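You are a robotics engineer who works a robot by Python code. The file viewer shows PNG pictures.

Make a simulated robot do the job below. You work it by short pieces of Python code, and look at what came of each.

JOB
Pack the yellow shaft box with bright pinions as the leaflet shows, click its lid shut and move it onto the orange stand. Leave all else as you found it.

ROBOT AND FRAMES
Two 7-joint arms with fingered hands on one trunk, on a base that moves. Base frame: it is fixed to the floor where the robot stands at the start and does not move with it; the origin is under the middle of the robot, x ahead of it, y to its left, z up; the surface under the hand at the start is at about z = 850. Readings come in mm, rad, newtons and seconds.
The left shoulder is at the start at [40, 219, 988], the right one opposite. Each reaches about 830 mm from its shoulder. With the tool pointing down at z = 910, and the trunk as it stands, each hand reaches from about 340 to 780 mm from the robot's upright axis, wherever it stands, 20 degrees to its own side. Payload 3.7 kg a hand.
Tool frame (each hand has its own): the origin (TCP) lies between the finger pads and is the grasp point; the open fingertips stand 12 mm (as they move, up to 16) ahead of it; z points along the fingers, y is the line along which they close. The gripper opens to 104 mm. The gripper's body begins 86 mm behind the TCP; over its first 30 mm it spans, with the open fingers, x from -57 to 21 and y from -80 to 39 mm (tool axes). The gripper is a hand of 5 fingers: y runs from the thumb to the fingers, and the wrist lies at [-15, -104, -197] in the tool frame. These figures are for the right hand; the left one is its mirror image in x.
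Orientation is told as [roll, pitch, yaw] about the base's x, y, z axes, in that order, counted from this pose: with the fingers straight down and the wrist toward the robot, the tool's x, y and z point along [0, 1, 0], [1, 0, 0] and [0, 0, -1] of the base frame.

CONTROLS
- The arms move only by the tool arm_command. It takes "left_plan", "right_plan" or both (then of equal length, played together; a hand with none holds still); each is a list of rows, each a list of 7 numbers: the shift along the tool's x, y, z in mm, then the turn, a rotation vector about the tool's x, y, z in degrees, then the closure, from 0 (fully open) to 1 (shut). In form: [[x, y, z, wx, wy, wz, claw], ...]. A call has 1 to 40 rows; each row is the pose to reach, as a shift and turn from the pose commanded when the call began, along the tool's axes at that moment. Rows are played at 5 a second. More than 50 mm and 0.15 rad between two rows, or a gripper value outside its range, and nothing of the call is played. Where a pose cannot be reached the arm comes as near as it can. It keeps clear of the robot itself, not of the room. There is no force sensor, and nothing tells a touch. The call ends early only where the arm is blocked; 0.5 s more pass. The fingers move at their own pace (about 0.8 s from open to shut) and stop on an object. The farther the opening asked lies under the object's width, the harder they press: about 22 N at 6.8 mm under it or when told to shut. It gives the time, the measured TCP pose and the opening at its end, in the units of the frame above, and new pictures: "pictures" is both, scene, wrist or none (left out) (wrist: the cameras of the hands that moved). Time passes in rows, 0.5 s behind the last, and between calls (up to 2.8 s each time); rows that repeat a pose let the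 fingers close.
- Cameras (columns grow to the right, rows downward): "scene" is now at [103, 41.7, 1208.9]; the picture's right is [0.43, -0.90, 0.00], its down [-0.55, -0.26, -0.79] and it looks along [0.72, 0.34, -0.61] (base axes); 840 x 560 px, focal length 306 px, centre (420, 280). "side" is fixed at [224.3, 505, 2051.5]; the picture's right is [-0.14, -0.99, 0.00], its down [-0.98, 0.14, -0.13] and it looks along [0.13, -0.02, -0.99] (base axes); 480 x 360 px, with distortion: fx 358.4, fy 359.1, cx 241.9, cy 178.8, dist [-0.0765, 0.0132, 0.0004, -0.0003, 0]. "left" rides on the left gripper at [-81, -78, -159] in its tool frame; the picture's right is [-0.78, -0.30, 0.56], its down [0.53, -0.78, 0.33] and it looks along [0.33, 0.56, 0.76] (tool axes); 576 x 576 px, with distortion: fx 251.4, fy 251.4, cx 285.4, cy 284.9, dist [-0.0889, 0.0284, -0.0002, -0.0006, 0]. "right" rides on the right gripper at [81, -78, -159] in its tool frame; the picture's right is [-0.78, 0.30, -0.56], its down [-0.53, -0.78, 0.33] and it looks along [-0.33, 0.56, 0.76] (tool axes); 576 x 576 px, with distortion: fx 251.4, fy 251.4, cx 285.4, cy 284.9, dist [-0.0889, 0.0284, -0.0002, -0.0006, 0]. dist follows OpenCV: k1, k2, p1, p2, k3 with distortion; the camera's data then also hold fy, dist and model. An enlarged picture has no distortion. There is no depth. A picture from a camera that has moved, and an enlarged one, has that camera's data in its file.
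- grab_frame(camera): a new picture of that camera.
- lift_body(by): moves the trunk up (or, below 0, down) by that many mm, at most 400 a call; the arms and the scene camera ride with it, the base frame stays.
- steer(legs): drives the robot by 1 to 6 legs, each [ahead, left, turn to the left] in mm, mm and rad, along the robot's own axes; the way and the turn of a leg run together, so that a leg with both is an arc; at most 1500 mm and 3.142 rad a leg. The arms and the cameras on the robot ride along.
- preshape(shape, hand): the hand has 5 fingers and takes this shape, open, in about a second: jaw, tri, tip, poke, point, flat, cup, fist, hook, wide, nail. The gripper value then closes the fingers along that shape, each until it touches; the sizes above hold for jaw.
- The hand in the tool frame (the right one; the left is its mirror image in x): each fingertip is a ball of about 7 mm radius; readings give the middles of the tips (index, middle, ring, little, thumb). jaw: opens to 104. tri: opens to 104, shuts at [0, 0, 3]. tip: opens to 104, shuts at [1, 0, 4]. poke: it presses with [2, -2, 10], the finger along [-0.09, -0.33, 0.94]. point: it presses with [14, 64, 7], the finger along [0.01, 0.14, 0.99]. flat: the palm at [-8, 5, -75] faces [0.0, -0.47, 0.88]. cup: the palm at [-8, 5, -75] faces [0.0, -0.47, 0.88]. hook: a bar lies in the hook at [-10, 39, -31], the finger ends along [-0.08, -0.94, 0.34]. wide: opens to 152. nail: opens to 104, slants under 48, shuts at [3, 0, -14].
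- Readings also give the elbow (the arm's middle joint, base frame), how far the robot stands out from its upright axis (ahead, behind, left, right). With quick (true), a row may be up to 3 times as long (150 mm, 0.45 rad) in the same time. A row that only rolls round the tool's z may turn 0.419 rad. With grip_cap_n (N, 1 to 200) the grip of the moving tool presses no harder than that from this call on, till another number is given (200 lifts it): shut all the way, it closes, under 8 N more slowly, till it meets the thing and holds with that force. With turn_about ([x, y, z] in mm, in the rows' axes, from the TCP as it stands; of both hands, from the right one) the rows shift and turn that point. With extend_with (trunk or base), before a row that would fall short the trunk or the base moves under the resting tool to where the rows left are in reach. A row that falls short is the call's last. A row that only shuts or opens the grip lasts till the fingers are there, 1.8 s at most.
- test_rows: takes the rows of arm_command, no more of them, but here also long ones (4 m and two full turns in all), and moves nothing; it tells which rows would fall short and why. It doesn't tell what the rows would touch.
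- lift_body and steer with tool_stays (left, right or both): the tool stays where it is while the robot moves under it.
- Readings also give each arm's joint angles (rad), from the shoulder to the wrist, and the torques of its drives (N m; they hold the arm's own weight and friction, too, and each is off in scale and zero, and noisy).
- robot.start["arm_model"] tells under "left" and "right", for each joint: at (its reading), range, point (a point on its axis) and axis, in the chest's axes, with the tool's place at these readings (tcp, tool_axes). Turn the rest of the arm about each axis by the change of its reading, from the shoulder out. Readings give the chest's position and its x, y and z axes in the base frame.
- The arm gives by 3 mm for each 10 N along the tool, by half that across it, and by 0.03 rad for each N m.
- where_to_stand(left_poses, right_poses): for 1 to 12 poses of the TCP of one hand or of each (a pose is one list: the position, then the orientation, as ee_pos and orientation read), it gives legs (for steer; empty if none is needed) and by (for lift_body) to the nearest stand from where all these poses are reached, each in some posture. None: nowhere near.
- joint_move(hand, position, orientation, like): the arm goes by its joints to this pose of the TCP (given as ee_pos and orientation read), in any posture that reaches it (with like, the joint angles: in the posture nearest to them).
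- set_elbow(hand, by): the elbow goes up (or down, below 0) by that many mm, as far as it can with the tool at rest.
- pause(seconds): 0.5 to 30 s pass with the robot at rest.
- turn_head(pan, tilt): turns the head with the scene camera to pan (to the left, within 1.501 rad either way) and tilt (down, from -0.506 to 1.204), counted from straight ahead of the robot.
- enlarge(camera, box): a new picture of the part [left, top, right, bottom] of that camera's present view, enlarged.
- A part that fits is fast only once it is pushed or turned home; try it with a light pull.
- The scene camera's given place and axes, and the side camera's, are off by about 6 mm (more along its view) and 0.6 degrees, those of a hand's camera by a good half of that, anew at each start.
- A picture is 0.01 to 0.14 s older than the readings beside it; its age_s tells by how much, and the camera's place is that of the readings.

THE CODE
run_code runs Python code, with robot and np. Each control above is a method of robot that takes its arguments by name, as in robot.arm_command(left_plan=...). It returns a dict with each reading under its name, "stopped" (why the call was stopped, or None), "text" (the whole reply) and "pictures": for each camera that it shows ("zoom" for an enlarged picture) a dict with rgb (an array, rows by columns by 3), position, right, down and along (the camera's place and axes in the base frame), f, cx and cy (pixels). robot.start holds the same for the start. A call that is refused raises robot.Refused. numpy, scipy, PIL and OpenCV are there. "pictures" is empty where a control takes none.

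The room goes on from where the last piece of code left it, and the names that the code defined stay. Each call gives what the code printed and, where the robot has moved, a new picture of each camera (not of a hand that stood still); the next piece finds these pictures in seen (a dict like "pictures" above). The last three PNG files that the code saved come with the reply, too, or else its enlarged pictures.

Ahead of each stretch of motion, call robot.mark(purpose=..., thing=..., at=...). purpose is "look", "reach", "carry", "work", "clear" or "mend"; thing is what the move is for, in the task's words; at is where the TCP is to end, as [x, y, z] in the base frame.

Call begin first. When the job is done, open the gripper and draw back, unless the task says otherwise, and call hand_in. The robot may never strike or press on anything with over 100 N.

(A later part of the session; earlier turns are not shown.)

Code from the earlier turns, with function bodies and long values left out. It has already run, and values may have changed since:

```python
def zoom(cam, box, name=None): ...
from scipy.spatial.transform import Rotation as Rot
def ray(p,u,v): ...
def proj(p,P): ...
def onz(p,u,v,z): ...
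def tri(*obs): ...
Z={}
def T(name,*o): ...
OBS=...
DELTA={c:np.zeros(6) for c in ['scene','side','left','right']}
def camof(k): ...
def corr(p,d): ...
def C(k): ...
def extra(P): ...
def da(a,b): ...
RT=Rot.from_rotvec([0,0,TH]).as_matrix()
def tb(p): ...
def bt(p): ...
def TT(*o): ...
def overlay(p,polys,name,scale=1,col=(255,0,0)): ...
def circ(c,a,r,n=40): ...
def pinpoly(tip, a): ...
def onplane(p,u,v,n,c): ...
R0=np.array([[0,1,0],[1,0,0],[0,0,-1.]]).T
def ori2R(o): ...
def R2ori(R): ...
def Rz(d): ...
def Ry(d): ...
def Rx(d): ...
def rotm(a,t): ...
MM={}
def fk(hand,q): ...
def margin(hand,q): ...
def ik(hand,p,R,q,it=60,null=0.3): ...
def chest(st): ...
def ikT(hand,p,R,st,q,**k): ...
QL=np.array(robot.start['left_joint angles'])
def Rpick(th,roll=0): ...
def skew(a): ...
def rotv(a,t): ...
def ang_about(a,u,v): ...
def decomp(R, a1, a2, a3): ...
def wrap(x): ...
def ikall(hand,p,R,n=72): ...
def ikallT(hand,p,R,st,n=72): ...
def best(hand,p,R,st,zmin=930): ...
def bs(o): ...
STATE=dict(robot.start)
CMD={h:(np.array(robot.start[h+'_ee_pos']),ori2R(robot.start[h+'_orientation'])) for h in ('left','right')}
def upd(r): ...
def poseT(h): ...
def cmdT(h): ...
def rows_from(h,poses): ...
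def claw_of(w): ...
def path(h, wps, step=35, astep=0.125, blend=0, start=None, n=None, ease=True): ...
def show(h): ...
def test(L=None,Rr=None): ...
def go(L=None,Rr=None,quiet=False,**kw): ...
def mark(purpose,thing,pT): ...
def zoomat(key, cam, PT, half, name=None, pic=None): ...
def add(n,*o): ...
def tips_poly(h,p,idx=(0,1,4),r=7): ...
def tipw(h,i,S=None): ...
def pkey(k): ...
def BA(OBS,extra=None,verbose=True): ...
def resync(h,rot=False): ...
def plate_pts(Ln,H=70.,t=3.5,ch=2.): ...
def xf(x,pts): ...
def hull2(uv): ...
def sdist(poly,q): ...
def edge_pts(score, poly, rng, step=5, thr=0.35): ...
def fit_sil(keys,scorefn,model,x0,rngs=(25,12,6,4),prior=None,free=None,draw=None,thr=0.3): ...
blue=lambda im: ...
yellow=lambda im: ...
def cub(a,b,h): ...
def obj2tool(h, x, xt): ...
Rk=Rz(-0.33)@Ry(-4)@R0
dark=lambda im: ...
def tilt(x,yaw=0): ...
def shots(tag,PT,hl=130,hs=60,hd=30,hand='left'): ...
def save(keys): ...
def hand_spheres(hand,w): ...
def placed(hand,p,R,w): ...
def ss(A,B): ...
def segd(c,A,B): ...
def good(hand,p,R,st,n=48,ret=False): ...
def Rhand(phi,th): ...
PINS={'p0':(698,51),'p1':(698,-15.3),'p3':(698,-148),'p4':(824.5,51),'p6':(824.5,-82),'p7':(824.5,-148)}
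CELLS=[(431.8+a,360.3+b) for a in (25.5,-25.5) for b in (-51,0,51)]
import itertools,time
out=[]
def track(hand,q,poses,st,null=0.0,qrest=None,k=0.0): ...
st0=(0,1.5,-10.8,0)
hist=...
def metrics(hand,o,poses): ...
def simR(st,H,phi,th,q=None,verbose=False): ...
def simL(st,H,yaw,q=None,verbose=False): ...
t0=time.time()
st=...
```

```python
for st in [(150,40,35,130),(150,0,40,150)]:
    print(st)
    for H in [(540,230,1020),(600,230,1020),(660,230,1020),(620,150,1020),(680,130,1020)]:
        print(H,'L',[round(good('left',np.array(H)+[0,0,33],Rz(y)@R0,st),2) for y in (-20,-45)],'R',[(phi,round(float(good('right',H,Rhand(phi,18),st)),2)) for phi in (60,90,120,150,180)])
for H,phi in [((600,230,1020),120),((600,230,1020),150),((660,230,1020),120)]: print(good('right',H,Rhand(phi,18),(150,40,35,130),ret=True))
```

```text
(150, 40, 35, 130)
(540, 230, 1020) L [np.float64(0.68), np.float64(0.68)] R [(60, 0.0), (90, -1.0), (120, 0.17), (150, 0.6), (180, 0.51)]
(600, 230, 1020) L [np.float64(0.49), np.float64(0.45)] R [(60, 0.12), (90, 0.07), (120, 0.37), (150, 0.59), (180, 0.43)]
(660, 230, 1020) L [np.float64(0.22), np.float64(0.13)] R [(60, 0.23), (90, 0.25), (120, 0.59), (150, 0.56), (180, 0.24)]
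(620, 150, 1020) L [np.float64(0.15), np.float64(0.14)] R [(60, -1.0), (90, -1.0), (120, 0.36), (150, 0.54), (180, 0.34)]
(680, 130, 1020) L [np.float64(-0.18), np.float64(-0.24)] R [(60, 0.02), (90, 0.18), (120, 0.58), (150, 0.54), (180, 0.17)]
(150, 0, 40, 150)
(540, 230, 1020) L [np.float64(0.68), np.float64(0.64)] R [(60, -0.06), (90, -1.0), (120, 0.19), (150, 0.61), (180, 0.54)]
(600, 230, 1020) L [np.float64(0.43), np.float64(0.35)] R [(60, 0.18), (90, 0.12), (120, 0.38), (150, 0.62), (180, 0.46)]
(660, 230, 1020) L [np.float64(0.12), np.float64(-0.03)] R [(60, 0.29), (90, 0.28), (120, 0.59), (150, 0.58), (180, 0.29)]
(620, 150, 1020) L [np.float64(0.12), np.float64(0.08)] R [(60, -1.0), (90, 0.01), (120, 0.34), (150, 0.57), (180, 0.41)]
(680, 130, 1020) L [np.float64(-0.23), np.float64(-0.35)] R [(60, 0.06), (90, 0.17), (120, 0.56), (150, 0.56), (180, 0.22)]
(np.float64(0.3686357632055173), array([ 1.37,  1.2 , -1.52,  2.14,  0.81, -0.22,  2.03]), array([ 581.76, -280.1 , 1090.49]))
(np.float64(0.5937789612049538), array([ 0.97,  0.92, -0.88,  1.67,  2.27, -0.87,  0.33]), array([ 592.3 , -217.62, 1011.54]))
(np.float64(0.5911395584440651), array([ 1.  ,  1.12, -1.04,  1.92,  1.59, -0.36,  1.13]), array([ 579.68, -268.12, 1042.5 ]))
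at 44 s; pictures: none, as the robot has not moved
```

```python
H=np.array([540,240,1020.])
for th in (0,8,15,22):
    A=placed('right',H,Rhand(150,th),18)
    print(th,[(y,round(ss(A,placed('left',H+[0,0,33],Rz(y)@R0,30)),1),round(ss(A[-4:],placed('left',H+[0,0,33],Rz(y)@R0,30)))) for y in (60,30,10,0,-15,-30,-45,-60,-90)])
for st in [(170,40,35,130),(170,0,40,150),(190,20,35,150),(170,60,30,130)]:
    print(st)
    for H in [(530,240,1020),(570,220,1020)]:
        for phi in (140,160):
            for th in (10,18): print('  R',H,phi,th,simR(st,H,phi,th))
        for yaw in (-20,-40): print('  L',H,yaw,simL(st,H,yaw))
```

```text
0 [(60, np.float64(4.4), 93), (30, np.float64(5.5), 134), (10, np.float64(4.3), 137), (0, np.float64(5.0), 133), (-15, np.float64(7.5), 127), (-30, np.float64(11.2), 123), (-45, np.float64(13.7), 121), (-60, np.float64(10.9), 117), (-90, np.float64(6.9), 119)]
8 [(60, np.float64(2.6), 66), (30, np.float64(3.7), 109), (10, np.float64(2.7), 126), (0, np.float64(3.7), 122), (-15, np.float64(5.5), 118), (-30, np.float64(9.1), 115), (-45, np.float64(13.5), 115), (-60, np.float64(10.8), 110), (-90, np.float64(7.1), 108)]
15 [(60, np.float64(1.3), 42), (30, np.float64(2.1), 87), (10, np.float64(1.7), 115), (0, np.float64(1.4), 112), (-15, np.float64(3.4), 108), (-30, np.float64(7.6), 106), (-45, np.float64(12.8), 105), (-60, np.float64(10.8), 104), (-90, np.float64(7.2), 97)]
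22 [(60, np.float64(-0.0), 19), (30, np.float64(0.7), 64), (10, np.float64(-1.0), 102), (0, np.float64(-0.9), 102), (-15, np.float64(1.8), 99), (-30, np.float64(6.6), 96), (-45, np.float64(11.9), 96), (-60, np.float64(9.6), 96), (-90, np.float64(6.5), 88)]
(170, 40, 35, 130)
  R (530, 240, 1020) 140 10 [  0.38 -23.13  91.25   0.     0.31   0.25]
  R (530, 240, 1020) 140 18 [  0.36  -6.45 133.79   0.     0.24   0.31]
  R (530, 240, 1020) 160 10 [  0.42 -22.04  49.9    0.     0.85   0.2 ]
  R (530, 240, 1020) 160 18 [ 0.52 -8.8  81.5   0.    0.75  0.2 ]
  L (530, 240, 1020) -20 [  0.14  34.15 141.52   0.     1.09   0.16]
  L (530, 240, 1020) -40 [  0.27  29.65 121.33   0.     1.16   0.15]
  R (570, 220, 1020) 140 10 [  0.45 -23.54  84.12   0.     0.47   0.18]
  R (570, 220, 1020) 140 18 [  0.46  -7.88 117.66   0.     0.38   0.19]
  R (570, 220, 1020) 160 10 [  0.39 -21.68  51.17   0.     0.86   0.21]
  R (570, 220, 1020) 160 18 [ 0.51 -9.56 81.36  0.    0.73  0.19]
  L (570, 220, 1020) -20 [  0.14  34.15 137.42   0.     1.03   0.15]
  L (570, 220, 1020) -40 [  0.27  29.7  118.47   0.     1.13   0.16]
(170, 0, 40, 150)
  R (530, 240, 1020) 140 10 [ 0.41 -7.48 97.88  0.    0.24  0.29]
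  R (530, 240, 1020) 140 18 [  0.38   5.66 175.73   0.01   0.08   0.47]
  R (530, 240, 1020) 160 10 [ 0.53 -8.13 63.57  0.    0.73  0.2 ]
  R (530, 240, 1020) 160 18 [ 0.46  5.06 85.72  0.    0.62  0.19]
  L (530, 240, 1020) -20 [  0.28  34.08 131.6    0.     1.09   0.15]
  L (530, 240, 1020) -40 [  0.41  22.85 125.89   0.     1.16   0.14]
  R (570, 220, 1020) 140 10 [ 0.45 -8.89 85.84  0.    0.37  0.17]
  R (570, 220, 1020) 140 18 [  0.46   5.71 137.36   0.     0.27   0.22]
  R (570, 220, 1020) 160 10 [ 0.49 -8.88 67.78  0.    0.72  0.21]
  R (570, 220, 1020) 160 18 [ 0.46  4.53 81.18  0.    0.57  0.2 ]
  L (570, 220, 1020) -20 [  0.28  34.1  128.36   0.     1.03   0.15]
  L (570, 220, 1020) -40 [  0.41  22.97 123.53   0.     1.14   0.15]
(190, 20, 35, 150)
  R (530, 240, 1020) 140 10 [  0.    -2.73 132.47 370.24   0.12   3.69]
  R (530, 240, 1020) 140 18 [  0.35   5.14 140.35   0.02   0.03   0.6 ]
  R (530, 240, 1020) 160 10 [ 0.53 -9.49 63.41  0.    0.76  0.19]
  R (530, 240, 1020) 160 18 [ 0.44  2.32 81.16  0.    0.62  0.2 ]
  L (530, 240, 1020) -20 [  0.11  34.15 144.     0.     1.06   0.17]
  L (530, 240, 1020) -40 [  0.23  27.48 131.05   0.     1.14   0.16]
  R (570, 220, 1020) 140 10 [  0.47 -10.51  86.24   0.     0.35   0.18]
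  R (570, 220, 1020) 140 18 [  0.44   3.32 122.53   0.     0.34   0.22]
  R (570, 220, 1020) 160 10 [ 0.49 -9.72 61.61  0.    0.75  0.2 ]
  R (570, 220, 1020) 160 18 [ 0.44  1.58 81.59  0.    0.6   0.19]
  L (570, 220, 1020) -20 [  0.11  34.15 140.71   0.     1.     0.16]
  L (570, 220, 1020) -40 [  0.23  27.58 128.49   0.     1.12   0.16]
(170, 60, 30, 130)
  R (530, 240, 1020) 140 10 [  0.42 -30.37  79.62   0.     0.36   0.2 ]
  R (530, 240, 1020) 140 18 [  0.39 -14.02 121.3    0.     0.28   0.26]
  R (530, 240, 1020) 160 10 [  0.38 -28.89  50.15   0.     0.89   0.2 ]
  R (530, 240, 1020) 160 18 [  0.51 -15.73  82.5    0.     0.82   0.2 ]
  L (530, 240, 1020) -20 [  0.04  34.15 153.45   0.     1.08   0.17]
  L (530, 240, 1020) -40 [  0.16  32.21 127.95   0.     1.14   0.15]
  R (570, 220, 1020) 140 10 [  0.41 -30.48  68.39   0.     0.52   0.18]
  R (570, 220, 1020) 140 18 [  0.51 -16.28 105.08   0.     0.5    0.18]
  R (570, 220, 1020) 160 10 [  0.36 -28.38  54.02   0.     0.97   0.19]
  R (570, 220, 1020) 160 18 [  0.48 -16.29  81.24   0.     0.81   0.19]
  L (570, 220, 1020) -20 [  0.04  34.15 148.69   0.     1.02   0.17]
  L (570, 220, 1020) -40 [  0.16  32.24 124.38   0.     1.09   0.16]
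at 44 s; pictures: none, as the robot has not moved
```

```python
for q in ([-0.597,1.819,1.037,1.236,2.379,-1.85,-1.237],[-0.59,1.852,0.997,1.356,2.44,-1.756,-1.136],[-0.695,1.716,0.949,1.34,2.365,-1.728,-1.36]):
    p,R,pts,_=fk('left',q); print('cam-forearm',segd(p+R@[-87,-88,-173],pts[5:6],pts[4:5])[0]-72)
H=np.array([560,230,1020.])
for st in [(170,15,40,150),(170,15,40,190),(170,15,40,220),(160,15,43,200)]:
    print(st,'R',simR(st,H,155,16),simR(st,H,155,20),'L',simL(st,H,-40))
ST1=(170,15,40,190)
simR(ST1,H,155,18,verbose=True); simL(ST1,H,-40,verbose=True)
for k,(x,y) in PINS.items():
    A=placed('right',np.array([x+42,y,882.]),Rpick(18),30)
    dstand=np.linalg.norm(np.maximum(np.maximum([480,-221,850]-A[:,:3],A[:,:3]-[649,29,939.5]),0),axis=1)-A[:,3]
    print(k,'stand clearance',dstand.min().round(1),'wall',(960-A[:,0]-A[:,3]).min().round(1))
```

```text
cam-forearm -39.872268521173275
cam-forearm -28.7310002768536
cam-forearm -48.07383523795059
(170, 15, 40, 150) R [ 0.49  0.98 83.5   0.    0.6   0.19] [ 0.44  7.59 94.53  0.    0.52  0.19] L [  0.38  25.15 132.39   0.     1.11   0.14]
(170, 15, 40, 190) R [ 0.46  6.3  99.12  0.    0.48  0.21] [  0.44  13.28 109.42   0.     0.4    0.21] L [  0.38  24.63 142.38   0.     1.07   0.14]
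(170, 15, 40, 220) R [  0.37   9.37 111.73   0.     0.41   0.31] [  0.45  15.93 126.92   0.     0.34   0.21] L [  0.38  23.93 150.57   0.     1.04   0.14]
(160, 15, 43, 200) R [  0.27   9.52 109.38   0.     0.44   0.3 ] [  0.37  15.08 116.09   0.     0.38   0.27] L [  0.46  23.04 144.02   0.     1.07   0.15]
p0 [  0.49  33.1  122.     0.     0.72   0.12] [ 0.77  1.39 -0.89  2.    1.33 -0.83 -0.38] [ 0.7   0.93 -0.77  1.81  2.16 -0.79  0.29] [ 608.35 -225.45 1032.  ]
p1 [  0.46  32.25 113.93   0.     0.53   0.12] [ 0.59  1.64 -0.84  2.03  1.57 -0.62 -0.59] [ 0.67  0.9  -0.72  1.81  2.12 -0.82  0.32] [ 604.6  -223.21 1023.93]
p3 [  0.5   26.57 124.9    0.     0.44   0.21] [ 0.82  1.96 -1.28  1.95  2.31 -0.53 -1.44] [ 0.72  0.93 -0.79  1.81  2.17 -0.78  0.29] [ 609.65 -226.18 1034.9 ]
p4 [  0.7   19.79 122.97   0.     0.79   0.11] [ 0.92  1.14 -0.84  1.43  1.54 -0.98 -0.86] [ 0.71  0.93 -0.78  1.81  2.16 -0.79  0.29] [ 608.78 -225.7  1032.97]
p6 [  0.7   13.12 115.37   0.     0.81   0.15] [ 0.58  1.46 -0.66  1.44  1.93 -0.9  -1.21] [ 0.68  0.91 -0.73  1.81  2.13 -0.81  0.32] [ 605.28 -223.64 1025.37]
p7 [  0.58   9.96 104.25   0.     0.79   0.2 ] [ 0.44  1.62 -0.69  1.38  2.26 -0.85 -1.5 ] [ 0.63  0.87 -0.66  1.81  2.07 -0.85  0.35] [ 599.84 -220.02 1014.25]
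[  0.51  32.63 142.38   0.     1.34   0.13] [ 1.05  0.62 -0.97  1.96  1.41 -1.34 -0.23] [ 134.1   489.95 1054.05] [ 1.37  0.23 -1.08  1.64  1.44 -1.38 -0.07]
[  0.59  29.83 171.52   0.     1.26   0.12] [ 1.14  0.72 -1.05  1.84  1.56 -1.26 -0.39] [ 112.42  505.32 1082.43] [ 1.44  0.26 -1.17  1.64  1.5  -1.3  -0.06]
[  0.64  24.63 183.58   0.     1.2    0.12] [ 1.26  0.77 -1.1   1.7   1.71 -1.28 -0.55] [ 103.81  514.76 1112.98] [ 1.5   0.28 -1.24  1.64  1.56 -1.24 -0.06]
[  0.38  34.04 204.02   0.     1.11   0.14] [ 1.25  0.86 -1.24  2.14  1.55 -1.11 -0.18] [  77.17  517.6  1114.32] [ 1.53  0.29 -1.28  1.64  1.58 -1.2  -0.06]
[  0.5   31.65 204.51   0.     1.07   0.13] [ 1.31  0.92 -1.22  2.02  1.71 -1.15 -0.37] [  59.28  521.13 1132.01] [ 1.55  0.29 -1.31  1.64  1.61 -1.18 -0.06]
[  0.64  26.16 211.47   0.     1.1    0.12] [ 1.33  0.96 -1.24  1.87  1.81 -1.18 -0.56] [  47.97  521.62 1137.4 ] [ 1.57  0.3  -1.34  1.64  1.63 -1.15 -0.06]
p0 stand clearance 49.1 wall 183.0
p1 stand clearance 44.8 wall 183.0
p3 stand clearance 44.8 wall 183.0
p4 stand clearance 87.2 wall 56.5
p6 stand clearance 87.2 wall 56.5
p7 stand clearance 88.1 wall 56.5
at 44 s; pictures: none, as the robot has not moved
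```

```python
TH_P=18; PHI=155; YAWL=-40
Rp=Rpick(TH_P); Rh=Rhand(PHI,TH_P); RL=Rz(YAWL)@R0
WAIT=np.array([545,260,1105.])
p,R=cmdT('left')
pl=path('left',[(p+[0,0,60],R,0),(WAIT,RL,0)])
o=track('left',STATE['left_joint angles'],pl,st0,0.12); q=o[-1][0]; print(metrics('left',o,pl),q,o[-1][2][3])
for t in np.linspace(0,1,11):
    o=track('left',q,[(WAIT,RL)],(0,1.5,-10.8,190*t),0.12); q=o[-1][0]
print(q,o[-1][2][3])
for t in np.linspace(0,1,21):
    o=track('left',q,[(WAIT,RL)],(170*t,15*t,-10.8+50.8*t,190),0.12); q=o[-1][0]
    if round(t*20)%4==0: print(q,o[-1][2][3],metrics('left',o,[(WAIT,RL)]))
simL(ST1,H,YAWL,q=q,verbose=True)
pre=np.array([740,51,1000.])
qpre=track('right',[0.77,1.39,-0.89,2.0,1.33,-0.83,-0.38],[(pre,Rp)]*8,ST1,0.12)[-1][0]; print('qpre',qpre)
c,Rc=chest((0,1.5,-10.8,190))
Lh=placed('left',WAIT,RL,30)
for t in np.linspace(0,1,11):
    qq=np.array(STATE['right_joint angles'])*(1-t)+qpre*t; pp,RR,pts,_=fk('right',qq); pp=Rc@pp+c;RR=Rc@RR;A=placed('right',pp,RR,104)
    print(round(t,1),pp,'low',(A[:,2]-A[:,3]).min().round(),'elbow',Rc@pts[3]+c,'to left',ss(A,Lh).round())
```

```text
[  0.19 -49.98 122.16   0.     1.38   0.15] [-0.45  2.24  0.85  1.23  2.28 -1.38 -0.29] [ 225.44  421.92 1171.54]
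[-0.58  1.95  0.71  1.69  2.01 -0.99 -0.18] [ 216.14  475.66 1279.71]
[-0.57  1.95  0.7   1.69  2.01 -0.99 -0.18] [ 215.51  474.46 1279.76] [  0.58  34.14 369.76   0.     0.99   0.  ]
[-0.71  2.17  0.79  1.69  2.14 -0.87 -0.22] [ 213.5   471.95 1313.8 ] [  0.4   34.14 403.8    0.     0.87   0.  ]
[-0.82  2.35  0.9   1.68  2.21 -0.81 -0.25] [ 212.56  467.82 1329.16] [  0.22  34.14 419.16   0.     0.81   0.  ]
[-0.91  2.51  1.03  1.66  2.24 -0.8  -0.27] [ 210.9   463.55 1332.9 ] [  0.06  34.14 422.9    0.     0.8    0.  ]
[-1.    2.57  1.18  1.64  2.23 -0.82 -0.28] [ 189.34  473.83 1321.04] [  0.    56.43 411.04  28.8    0.82   0.  ]
[-1.07  2.57  1.3   1.65  2.21 -0.85 -0.3 ] [ 148.17  484.11 1306.27] [  0.    93.28 396.27  77.55   0.85   0.  ]
[  0.    34.   371.94 110.38   0.5    0.12] [-1.12  2.54  0.95  1.96  2.08 -0.5  -0.41] [ 142.99  493.99 1286.4 ] [-1.11  2.57  1.21  1.7   2.13 -0.68 -0.21]
[  0.    31.73 363.08 111.68   0.58   0.12] [-1.13  2.47  0.92  1.85  2.26 -0.58 -0.69] [ 124.81  501.53 1278.11] [-1.09  2.57  1.18  1.71  2.16 -0.66 -0.23]
[  0.    27.52 359.54 112.64   0.64   0.15] [-1.09  2.43  0.9   1.7   2.44 -0.72 -0.9 ] [ 110.72  502.1  1284.24] [-1.07  2.57  1.16  1.71  2.18 -0.65 -0.24]
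[  0.    34.09 380.57 110.14   0.47   0.14] [-1.03  2.41  0.86  2.14  2.   -0.47 -0.36] [  98.95  500.03 1294.37] [-1.11  2.57  1.21  1.7   2.12 -0.68 -0.21]
[  0.    32.45 360.13 111.57   0.53   0.13] [-1.    2.32  0.87  2.02  2.23 -0.61 -0.65] [  70.07  503.69 1290.93] [-1.09  2.57  1.18  1.71  2.16 -0.66 -0.23]
[  0.    27.98 351.05 112.32   0.63   0.13] [-1.01  2.28  0.85  1.87  2.36 -0.71 -0.88] [  60.13  506.8  1282.78] [-1.08  2.57  1.17  1.71  2.17 -0.65 -0.24]
qpre [ 0.92  1.39 -0.8   2.02  1.45 -1.03 -0.38]
0.0 [ 423.77  -18.25 1209.93] low 1198.0 elbow [ 258.37 -293.97 1344.33] to left 154.0
0.1 [ 383.64   24.82 1197.26] low 1162.0 elbow [ 263.47 -335.67 1309.9 ] to left 204.0
0.2 [ 352.55   51.25 1238.  ] low 1181.0 elbow [ 259.8  -374.76 1273.27] to left 166.0
0.3 [ 355.11   41.99 1309.52] low 1236.0 elbow [ 247.21 -410.56 1236.74] to left 150.0
0.4 [ 396.91  -10.05 1374.94] low 1279.0 elbow [ 226.11 -442.53 1202.62] to left 191.0
0.5 [ 463.23  -97.19 1400.65] low 1249.0 elbow [ 197.44 -470.23 1173.08] to left 267.0
0.6 [ 527.07 -200.57 1370.18] low 1184.0 elbow [ 162.65 -493.4  1150.  ] to left 363.0
0.7 [ 561.34 -297.66 1289.06] low 1125.0 elbow [ 123.61 -511.89 1134.89] to left 453.0
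0.8 [ 548.94 -370.25 1180.39] low 1092.0 elbow [  82.48 -525.65 1128.77] to left 515.0
0.9 [ 487.5  -409.58 1074.82] low 1054.0 elbow [  41.58 -534.76 1132.08] to left 562.0
1.0 [ 388.15 -417.47 1000.  ] low 987.0 elbow [   3.31 -539.37 1144.7 ] to left 601.0
at 44 s; pictures: none, as the robot has not moved
```

```python
stA=(0,1.5,-10.8,190)
Q,E=ikallT('left',WAIT,RL,stA); sel=(Q[:,5]<0)&(Q[:,1]<1.57)&(Q[:,0]>0.3)
for q,e in zip(Q[sel],E[sel]): print(q,e,margin('left',q).min().round(2))
qW=Q[sel][np.abs(E[sel][:,2]-1150).argmin()]; q=qW
for t in np.linspace(0,1,21):
    o=track('left',q,[(WAIT,RL)],(170*t,15*t,-10.8+50.8*t,190),0.12); q=o[-1][0]
    if round(t*20)%4==0: print(q,o[-1][2][3],metrics('left',o,[(WAIT,RL)]))
simL(ST1,H,YAWL,q=q,verbose=True)
p,R=cmdT('left'); q1=track('left',STATE['left_joint angles'],[(p+[0,0,z],R) for z in (15,30,45)],st0,0.12)[-1][0]
c,Rc=chest(stA)
for t in np.linspace(0,1,6):
    qq=q1*(1-t)+qW*t; pp,RR,pts,_=fk('left',qq); pp=Rc@pp+c;RR=Rc@RR;A=placed('left',pp,RR,30)
    print(round(t,1),pp,'low',(A[:,2]-A[:,3]).min().round(),'elbow',Rc@pts[3]+c)
```

```text
[ 1.81 -0.31  1.46  1.69 -1.18 -1.9  -1.76] [ 358.14   73.91 1252.73] 0.09
[ 1.74 -0.3   1.38  1.69 -1.11 -1.96 -1.73] [ 363.18   75.71 1234.79] 0.04
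[ 0.95  0.72  0.02  1.69  1.08 -1.99 -0.2 ] [ 320.    375.07 1055.51] 0.01
[ 0.95  0.78 -0.04  1.69  1.15 -1.93 -0.17] [ 312.49  390.41 1063.19] 0.07
[ 0.95  0.85 -0.11  1.69  1.21 -1.87 -0.14] [ 304.83  404.89 1072.26] 0.14
[ 0.97  0.91 -0.18  1.69  1.27 -1.81 -0.12] [ 297.08  418.4  1082.64] 0.2
[ 0.99  0.97 -0.26  1.69  1.33 -1.74 -0.1 ] [ 289.29  430.85 1094.26] 0.27
[ 1.03  1.03 -0.35  1.69  1.39 -1.67 -0.09] [ 281.53  442.13 1107.02] 0.33
[ 1.08  1.09 -0.45  1.69  1.44 -1.61 -0.08] [ 273.86  452.17 1120.84] 0.4
[ 1.15  1.14 -0.58  1.69  1.5  -1.54 -0.07] [ 266.33  460.88 1135.6 ] 0.47
[ 1.24  1.19 -0.73  1.69  1.55 -1.47 -0.07] [ 259.    468.21 1151.19] 0.53
[ 1.37  1.24 -0.91  1.69  1.61 -1.4  -0.07] [ 251.92  474.08 1167.5 ] 0.6
[ 1.55  1.27 -1.13  1.69  1.67 -1.34 -0.07] [ 245.16  478.47 1184.4 ] 0.67
[ 1.75  1.29 -1.39  1.69  1.72 -1.27 -0.08] [ 238.75  481.33 1201.76] 0.74
[ 1.98  1.29 -1.67  1.69  1.78 -1.2  -0.09] [ 232.76  482.64 1219.45] 0.8
[ 2.2   1.28 -1.94  1.69  1.84 -1.14 -0.11] [ 227.22  482.4  1237.33] 0.63
[ 2.38  1.25 -2.17  1.69  1.91 -1.07 -0.13] [ 222.19  480.6  1255.27] 0.39
[ 2.52  1.21 -2.37  1.69  1.98 -1.01 -0.16] [ 217.68  477.27 1273.14] 0.2
[ 2.63  1.16 -2.53  1.69  2.05 -0.95 -0.2 ] [ 213.75  472.41 1290.79] 0.04
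[ 2.63  0.09  2.54  1.69 -2.09 -0.92 -1.7 ] [ 251.03  214.   1445.55] 0.03
[ 2.6   0.04  2.48  1.69 -2.01 -0.98 -1.74] [ 258.06  197.31 1440.8 ] 0.09
[ 2.56 -0.01  2.42  1.69 -1.94 -1.04 -1.77] [ 265.36  181.24 1434.56] 0.15
[ 2.51 -0.06  2.36  1.69 -1.88 -1.11 -1.8 ] [ 272.87  165.91 1426.88] 0.21
[ 2.47 -0.1   2.29  1.69 -1.81 -1.17 -1.82] [ 280.53  151.43 1417.81] 0.27
[ 2.42 -0.14  2.23  1.69 -1.75 -1.24 -1.83] [ 288.29  137.92 1407.43] 0.26
[ 2.37 -0.18  2.16  1.69 -1.69 -1.3  -1.84] [ 296.07  125.47 1395.81] 0.22
[ 2.31 -0.21  2.09  1.69 -1.64 -1.37 -1.85] [ 303.83  114.18 1383.04] 0.19
[ 2.26 -0.24  2.02  1.69 -1.58 -1.44 -1.85] [ 311.51  104.14 1369.23] 0.16
[ 2.2  -0.26  1.94  1.69 -1.53 -1.51 -1.85] [ 319.04   95.43 1354.47] 0.14
[ 2.13 -0.28  1.86  1.69 -1.47 -1.57 -1.84] [ 326.37   88.11 1338.87] 0.12
[ 2.07 -0.3   1.78  1.69 -1.42 -1.64 -1.84] [ 333.45   82.23 1322.56] 0.1
[ 2.01 -0.31  1.7   1.69 -1.36 -1.71 -1.82] [ 340.21   77.85 1305.67] 0.09
[ 1.94 -0.32  1.62  1.69 -1.3  -1.77 -1.81] [ 346.61   74.99 1288.31] 0.08
[ 1.87 -0.32  1.54  1.69 -1.24 -1.84 -1.79] [ 352.61   73.67 1270.62] 0.08
[ 1.25  1.2  -0.73  1.69  1.56 -1.47 -0.07] [ 257.91  467.53 1152.13] [  0.54  34.   242.13   0.     1.47   0.  ]
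[ 1.34  0.99 -0.83  1.69  1.53 -1.48 -0.04] [ 264.2   473.98 1148.89] [  0.53  34.11 238.89   0.     1.48   0.  ]
[ 1.41  0.8  -0.92  1.68  1.53 -1.46 -0.03] [ 263.66  478.22 1153.5 ] [  0.55  34.14 243.5    0.     1.46   0.  ]
[ 1.47  0.63 -1.01  1.66  1.55 -1.43 -0.04] [ 258.69  478.96 1161.56] [  0.58  34.14 251.56   0.     1.43   0.  ]
[ 1.51  0.47 -1.08  1.64  1.59 -1.39 -0.07] [ 250.86  475.64 1170.82] [  0.61  34.11 260.82   0.     1.39   0.  ]
[ 1.55  0.33 -1.13  1.61  1.64 -1.36 -0.11] [ 241.33  468.18 1180.16] [  0.65  33.98 270.16   0.     1.36   0.  ]
[  0.55  33.92 206.48   0.     1.1    0.13] [ 1.3   0.71 -1.29  1.96  1.55 -1.1  -0.21] [ 124.92  511.86 1116.81] [ 1.54  0.29 -1.3   1.64  1.6  -1.19 -0.06]
[  0.67  31.24 212.66   0.     1.11   0.12] [ 1.31  0.77 -1.29  1.84  1.66 -1.11 -0.4 ] [ 106.6   516.28 1122.87] [ 1.56  0.3  -1.33  1.64  1.62 -1.16 -0.06]
[  0.7   25.78 209.62   0.     1.11   0.12] [ 1.37  0.8  -1.27  1.7   1.79 -1.18 -0.56] [  98.9   519.7  1138.51] [ 1.59  0.3  -1.36  1.64  1.64 -1.14 -0.06]
[  0.38  34.11 227.86   0.     1.02   0.14] [ 1.37  0.88 -1.38  2.14  1.59 -1.02 -0.18] [  75.88  521.58 1137.87] [ 1.6   0.31 -1.37  1.64  1.65 -1.13 -0.06]
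[  0.5   31.87 220.85   0.     1.01   0.13] [ 1.4   0.94 -1.33  2.02  1.75 -1.09 -0.38] [  57.24  523.06 1148.17] [ 1.61  0.31 -1.38  1.64  1.66 -1.12 -0.07]
[  0.64  26.43 222.51   0.     1.06   0.13] [ 1.39  0.97 -1.32  1.87  1.84 -1.14 -0.57] [  46.54  522.78 1148.3 ] [ 1.62  0.31 -1.4   1.64  1.67 -1.11 -0.07]
0.0 [ 454.25  386.34 1150.28] low 1136.0 elbow [ 194.2   496.76 1241.87]
0.2 [ 440.91  421.41 1124.  ] low 1112.0 elbow [ 164.28  511.15 1216.77]
0.4 [ 445.61  422.4  1090.68] low 1078.0 elbow [ 158.02  515.25 1180.55]
0.6 [ 471.16  389.54 1068.18] low 1055.0 elbow [ 177.07  508.34 1148.85]
0.8 [ 509.04  331.15 1071.37] low 1058.0 elbow [ 215.    491.69 1136.03]
1.0 [ 545.03  259.96 1104.97] low 1093.0 elbow [ 259.01  468.18 1151.15]
at 44 s; pictures: none, as the robot has not moved
```

```python
p,R=cmdT('left')
mark('clear','second black divider',p+[0,0,45])
L=[(p+[0,0,1],R,claw_of(8)),(p+[0,0,2],R,claw_of(15))]
L+=path('left',[(p+[0,0,22],R,claw_of(17),14),(p+[0,0,45],R,claw_of(30),20)],start=L[-1],ease=False)
r=go(L)
mark('reach','first bright pinion',pre)
r=upd(robot.lift_body(by=190)); print(r['stopped'],r['chest position'],r['stands out'],r['trunk travel left (down, up)'])
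for h in CMD: resync(h,True); show(h)
zoomat('sc_e1','scene',(431,362,915),45,'a.png');
```

```text
left at [455.01 385.06 960.8 ] err [ 0.77 -1.28  0.52] rot err [-0.14 -0.2   0.19] w 28.5 q [-0.712, 1.77, 1.066, 1.269, 2.375, -1.817, -1.299] elbow [ 197.76  499.8  1044.7 ]
None [3.2, 2.7, 1177.1] [498.0, 334.0, 639.0, 292.0] [-415.0, 56.0]
left at [ 455.13  386.77 1149.4 ] err [0. 0. 0.] rot err [0. 0. 0.] w 29.6 q [-0.702, 1.768, 1.056, 1.274, 2.377, -1.817, -1.297] elbow [ 196.24  502.53 1232.3 ]
right at [ 427.37  -15.46 1207.7 ] err [0. 0. 0.] rot err [0. 0. 0.] w 103.6 q [2.115, 0.126, -1.401, 1.635, -1.662, 1.733, -1.648] elbow [ 259.7  -294.07 1345.3 ]
at 49 s; pictures: scene, right, left, side, a.png
```

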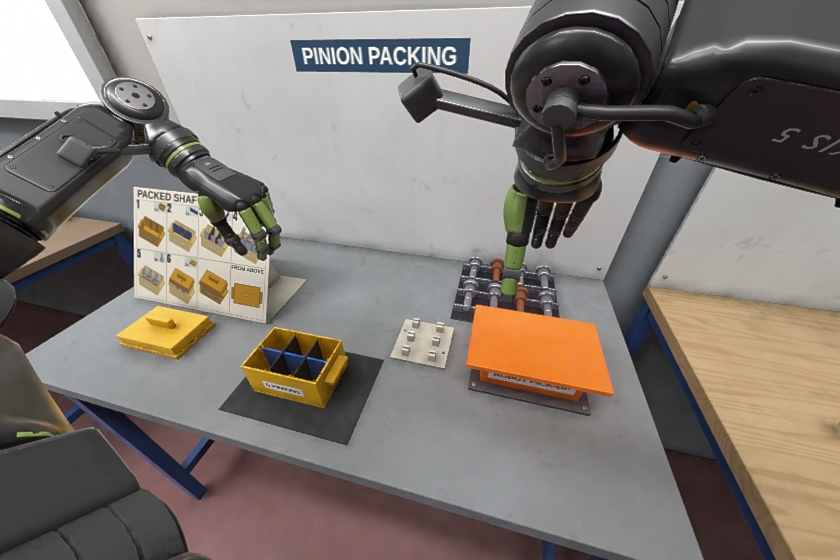

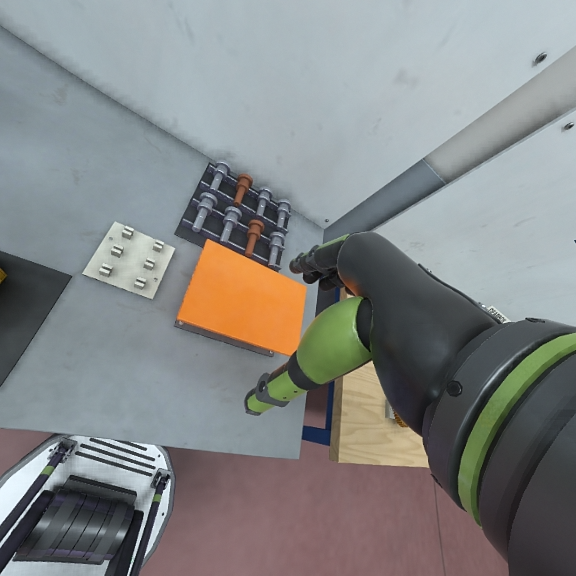

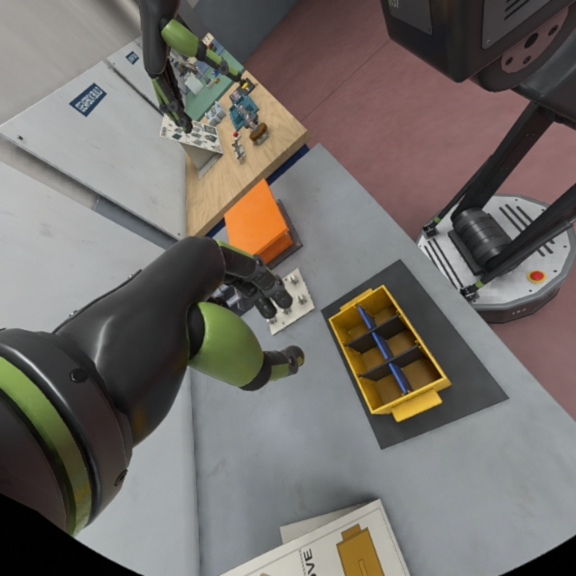

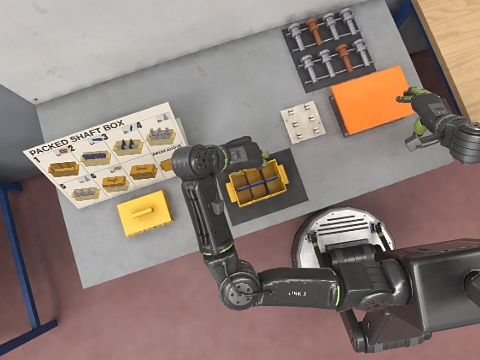

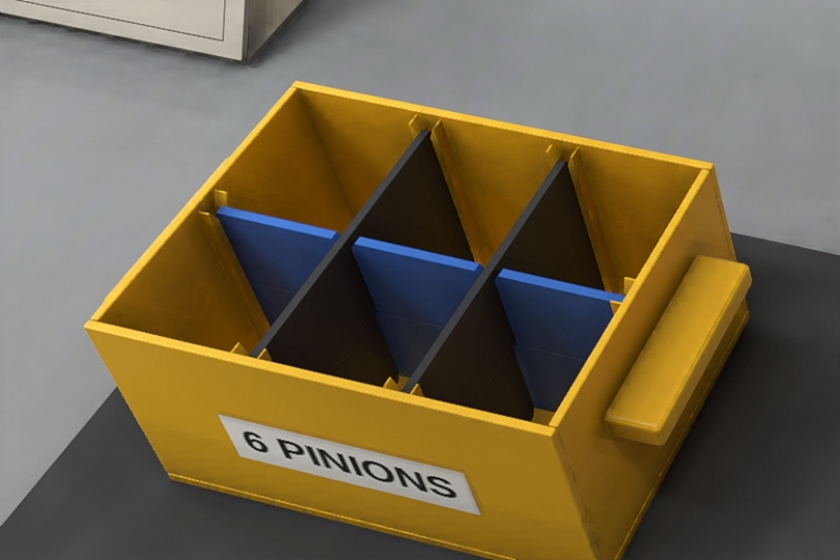

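```python
Z['r_e1']=zoom('right',[160,150,320,310],'a.png')
Z['r_e2']=zoom('right',[40,205,200,365],'b.png')
Z['sc_e2']=zoom('scene',[370,250,625,420],'c.png')
```

```text
at 49 s; pictures: a.png, b.png, c.png
```

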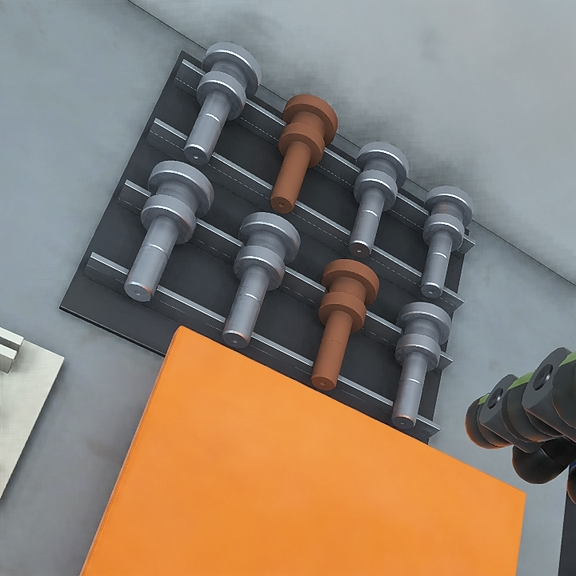

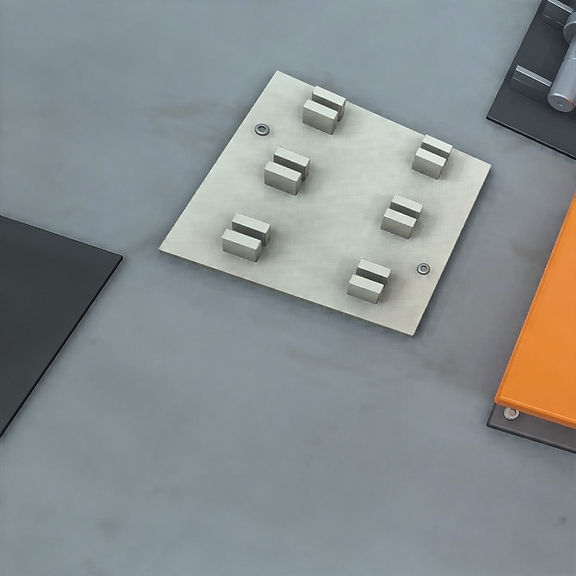

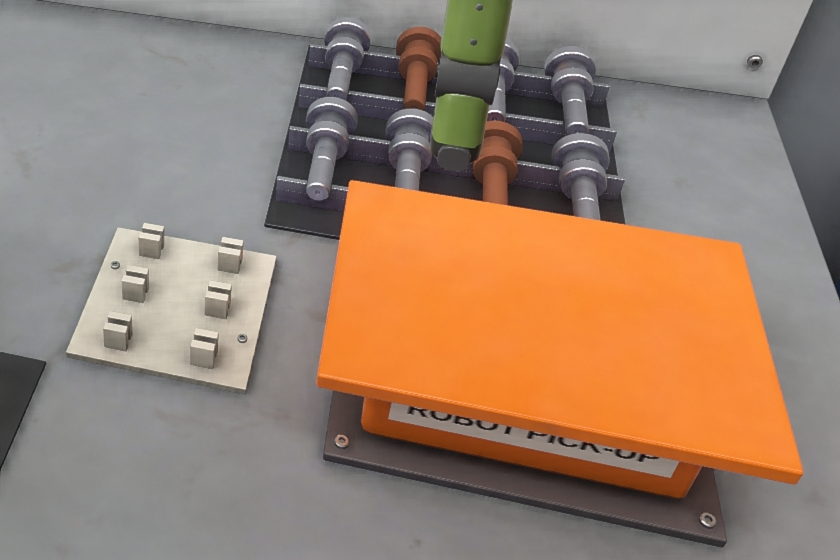

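```python
add('scrL',('r_e2',262,129),('sc_e2',115,265)); add('scrR',('r_e2',423,268),('sc_e2',242,338)); add('baseL',('r_e2',160,249),('sc_e2',67,351)); add('baseR',('r_e2',413,334),('sc_e2',246,387))
add('baseFL',('r_e2',277,70),('sc_e2',117,228)); add('baseFR',('r_e2',491,164),('sc_e2',277,255),('r_e1',64,357),('l_k5',470,60),('l_k1',368,82),('l_d1',459,166))
add('matFR',('r_e2',122,256),('sc_e2',45,361)); add('sscrN',('r_e2',511,412),('sc_e2',342,440)); add('sscrNR',('sc_e2',707,519))
add('stFR',('r_e1',527,493),('sc_e2',741,243)); add('stFL',('r_e1',180,325),('sc_e2',349,181)); add('stNR',('sc_e2',803,473))
add('p0',('r_e1',138,294),('sc_e2',317,192),('r_e2',561,103)); add('p1',('r_e1',235,340)); add('p2',('r_e1',322,383)); add('p4',('r_e1',196,157)); add('p5',('r_e1',281,205)); add('p6',('r_e1',359,250)); add('p7',('r_e1',431,291)); add('p3',('r_e1',403,422),('sd_pin',361,262))
D,P=BA(OBS,extra); DELTA.update(D)
for n in ['p0','p1','p2','p3','p4','p5','p6','p7','stFL','stFR','stNL','stNR','matFR','lidNL','lidNR','lidFR','lidFL']: print(n,bt(P[n]))
def jmove(h,pT,RTt,like):
    r=upd(robot.joint_move(hand=h,position=[float(v) for v in tb(pT)],orientation=[float(v) for v in R2ori(RT@RTt)],like=[float(v) for v in like]))
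    CMD[h]=(tb(pT),RT@RTt); show(h); print(r['stopped'],r['time_s']); return r
c,Rc=chest(stA); pp,RR,_,_=fk('right',qpre); pA=Rc@pp+c+[0,0,20]; RA=Rc@RR; print(pA)
mark('reach','first bright pinion',pre)
r=upd(robot.preshape(shape='tri',hand='right'))
try:
    r=jmove('right',pA,RA,qpre)
except robot.Refused as e: print('refused',e)
```

```text
scene [-0.72 -8.04 -0.54] [0.41, 0.2, 0.56]
side [ 3.3  -0.71  0.61] [0.05, -0.04, 0.19]
left [ 4.79  2.16 -4.46] [0.04, 0.29, 0.41]
right [-0.86  3.3  -3.75] [-0.14, -0.08, 0.13]
rms 1.8212308869265665 [('baseFR', 'l_d1', [-7.7, -1.6]), ('Lt1', 'l_f', [-1.8, 3.8]), ('baseFR', 'l_k1', [1.2, -4.7]), ('stFL', 'l_pin', [-0.7, 4.2]), ('baseFR', 'r_e1', [-0.4, 13.1]), ('baseFR', 'r_e2', [-0.8, 12.7]), ('baseFR', 'sc_e2', [-1.7, -7.0]), ('cNR', 'sd_k2', [4.4, -0.1])]
Li1 [-0.06 -0.54  0.02]; Lm1 [ 0.55 -0.35  0.04]; Lt1 [ 1.51 -1.15 -2.67]; Ri0 [0.18 0.27 0.03]; Rm0 [ 0.23 -0.06  0.26]; Rr0 [ 0.32 -0.    0.35]; 
p0 [698.04  51.72 880.64]
p1 [699.47 -14.76 878.29]
p2 [697.61 -79.83 881.08]
p3 [ 700.4  -148.07  876.74]
p4 [823.96  51.25 880.7 ]
p5 [822.58 -13.84 882.69]
p6 [824.16 -80.88 880.48]
p7 [ 823.43 -146.48  880.86]
stFL [649.58  28.34 939.5 ]
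stFR [ 649.2  -220.64  939.36]
stNL [481.38  29.28 939.27]
stNR [ 480.29 -219.14  939.15]
matFR [516.94 209.71 852.72]
lidNL [411.59 819.11 882.91]
lidNR [410.59 662.37 882.86]
lidFR [515.31 661.98 883.21]
lidFL [516.21 818.28 883.16]
[ 388.15 -417.47 1020.  ]
right at [ 389.35 -417.04 1019.8 ] err [ 1.2   0.42 -0.2 ] rot err [-0.12 -0.02  0.02] w 102.0 q [0.951, 1.388, -0.756, 2.019, 1.485, -1.093, -0.382] elbow [   3.18 -539.96 1146.2 ]
None 54.9
at 55 s; pictures: scene, right, side
```

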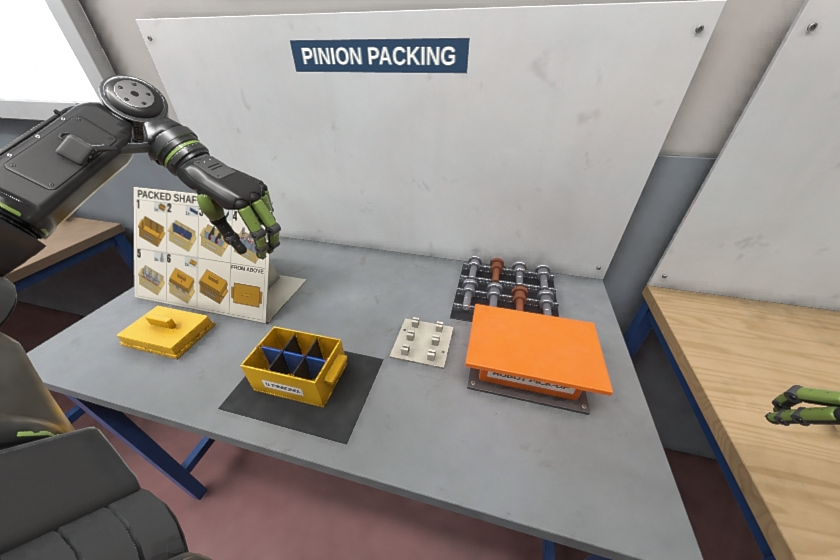

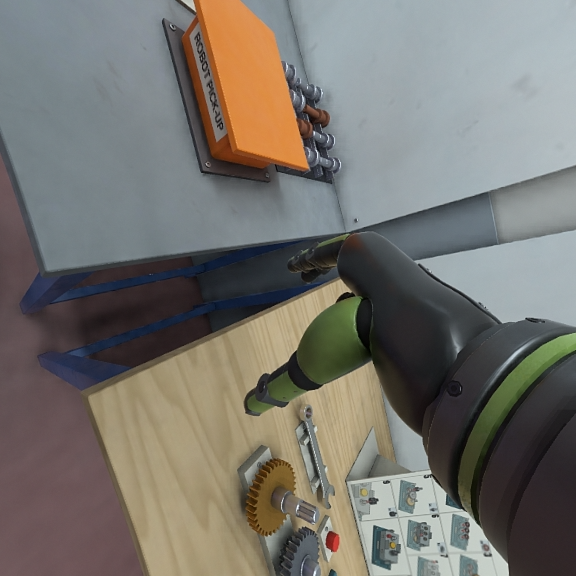

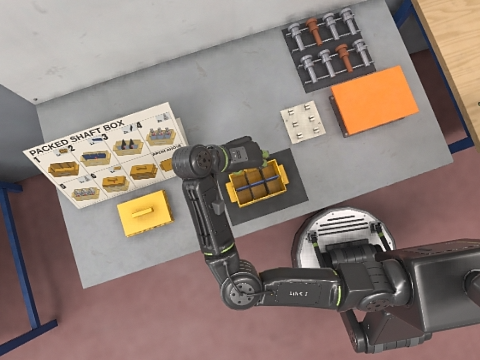

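```python
OBS['baseFR']=[o for o in OBS['baseFR'] if o[0]!='l_d1']
Z['r_e3']=zoom('right',[150,0,370,220],'a.png')
Z['r_e4']=zoom('right',[0,220,160,380],'b.png')
print('leg foot',bt(onz(corr(seen['right'],DELTA['right']),20,305,0)),bt(onz(corr(seen['right'],DELTA['right']),24,313,0)),bt(onz(corr(seen['right'],DELTA['right']),32,311,0)))
mark('reach','first bright pinion',WAIT)
try:
    r=jmove('left',WAIT,RL,qW)
except robot.Refused as e: print('refused',e)
```

```text
leg foot [ 319.12 -279.06    0.  ] [ 321.76 -307.09    0.  ] [ 341.23 -306.32    0.  ]
left at [ 545.22  260.25 1104.1 ] err [ 0.22  0.25 -0.9 ] rot err [0.12 0.05 0.27] w 29.7 q [-0.396, 2.061, 0.431, 1.703, 2.162, -0.871, -0.25] elbow [ 208.89  464.79 1315.7 ]
None 60.2
at 60 s; pictures: scene, left, side, a.png, b.png
```

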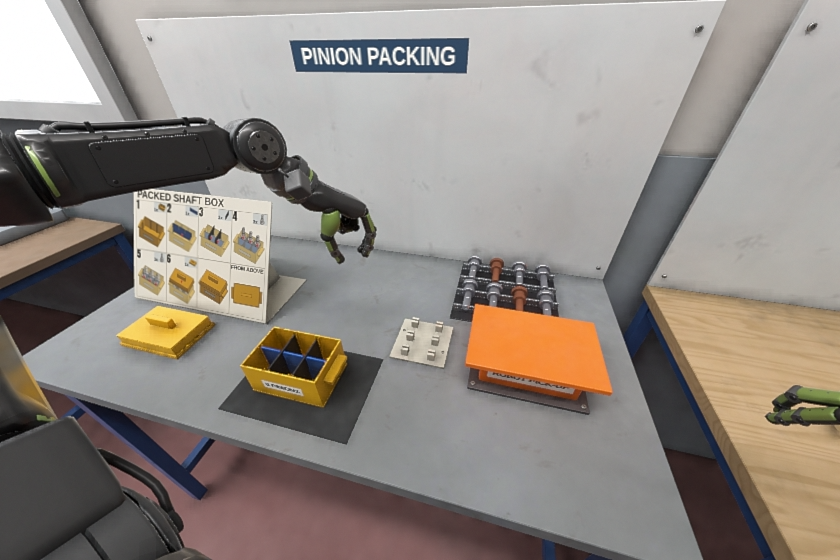

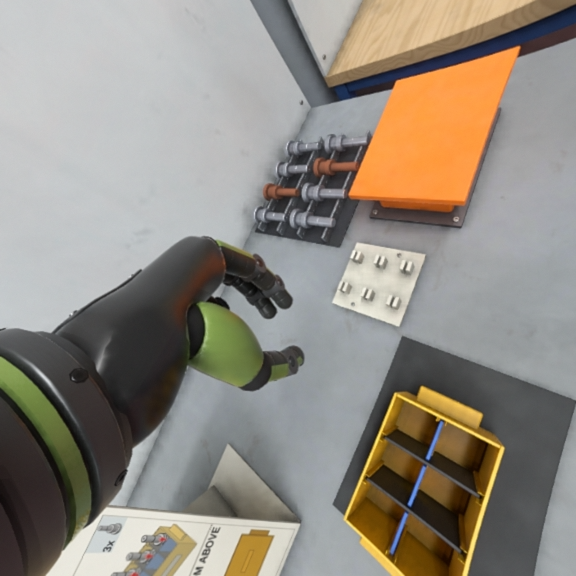

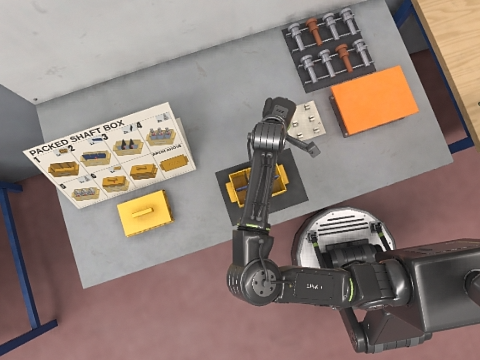

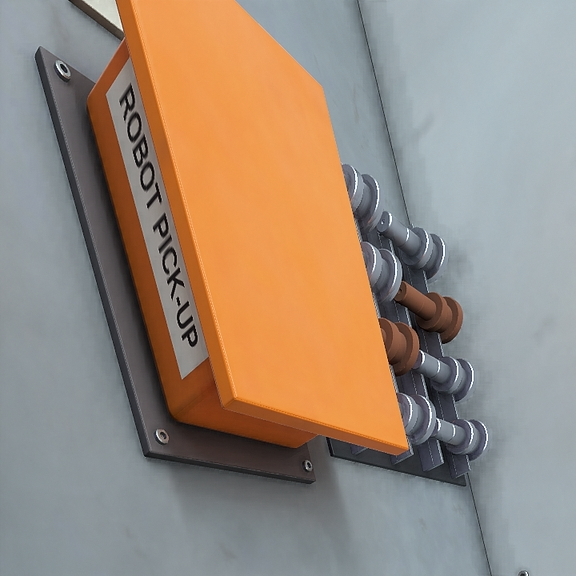

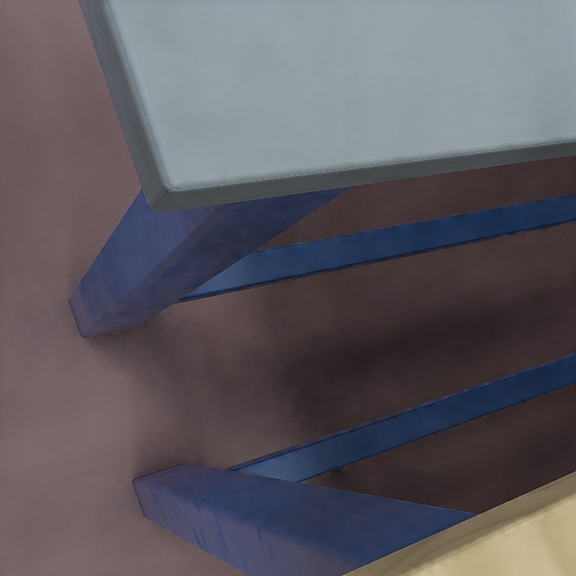

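```python
print(STATE['text']); print(qW)
Q,E=ikallT('left',WAIT,RL,stA,144); sel=(Q[:,5]<0)&(Q[:,1]>1.57)
for q,e in list(zip(Q[sel],E[sel]))[::2]: print(q,e,margin('left',q).min().round(2))
```

```text
time_s: 60.2
left_ee_pos: [486.8, 357.8, 1104.1]
left_orientation: [0.001, 0.002, -0.505]
left_grip_width: 29.7
left_shape: tri
left_fingertips: [[-9.4, 21.9, 4.2], [9.7, 22.6, 3.8], [25.1, -7.3, -55.0], [35.2, -9.5, -61.5], [-0.4, -22.2, 2.5]]
left_joint angles: [-0.396, 2.061, 0.431, 1.703, 2.162, -0.871, -0.25]
left_joint torques: [10.05, 9.19, 6.39, -2.97, 0.13, 0.8, 0.05]
left_elbow: [118.1, 495.7, 1315.7]
right_ee_pos: [459.4, -337.6, 1019.7]
right_orientation: [-0.316, -0.001, 0.873]
right_grip_width: 102.0
right_shape: tri
right_fingertips: [[8.2, 58.2, 2.9], [-8.7, 59.1, 3.4], [-25.3, -6.3, -54.8], [-35.8, -8.2, -61.7], [-0.1, -59.4, 1.9]]
right_joint angles: [0.949, 1.389, -0.756, 2.021, 1.485, -1.091, -0.382]
right_joint torques: [8.21, 5.69, 6.66, 0.64, -0.01, 0.77, -0.03]
right_elbow: [104.3, -529.8, 1146.2]
trunk travel left (down, up): [-415.0, 56.0]
robot x, y, heading: [-0.2, 1.5, -0.003]
stands out: [547.0, 335.0, 568.0, 599.0]
chest position: [1.0, -0.2, 1176.0]
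chest axes: [[1.0, 0.0, -0.0012], [0.0, 1.0, 0.0], [0.0012, 0.0, 1.0]]
head pan, tilt: [0.443, 0.654]
[ 1.24  1.19 -0.73  1.69  1.55 -1.47 -0.07]
[-1.05  1.86  1.33  1.69  1.81 -1.17 -0.1 ] [ 229.93  482.72 1228.37] 0.1
[-0.85  1.88  1.08  1.69  1.88 -1.11 -0.12] [ 224.64  481.7  1246.3 ] 0.3
[-0.69  1.91  0.87  1.69  1.94 -1.04 -0.15] [ 219.87  479.13 1264.22] 0.47
[-0.56  1.96  0.69  1.69  2.02 -0.98 -0.18] [ 215.65  475.03 1282.  ] 0.59
[-0.47  2.01  0.55  1.69  2.09 -0.92 -0.22] [ 212.01  469.43 1299.49] 0.55
[-0.41  2.07  0.43  1.69  2.18 -0.86 -0.26] [ 208.99  462.38 1316.57] 0.5
[-0.36  2.12  0.33  1.69  2.27 -0.81 -0.32] [ 206.61  453.92 1333.1 ] 0.44
[-0.33  2.19  0.24  1.69  2.37 -0.76 -0.39] [ 204.88  444.13 1348.97] 0.38
[-0.31  2.25  0.16  1.69  2.48 -0.71 -0.46] [ 203.82  433.08 1364.04] 0.32
[-0.3   2.31  0.09  1.69  2.61 -0.68 -0.55] [ 203.44  420.84 1378.21] 0.26
[-0.29  2.37  0.03  1.69  2.74 -0.65 -0.65] [ 203.73  407.52 1391.36] 0.12
at 60 s; pictures: none, as the robot has not moved
```

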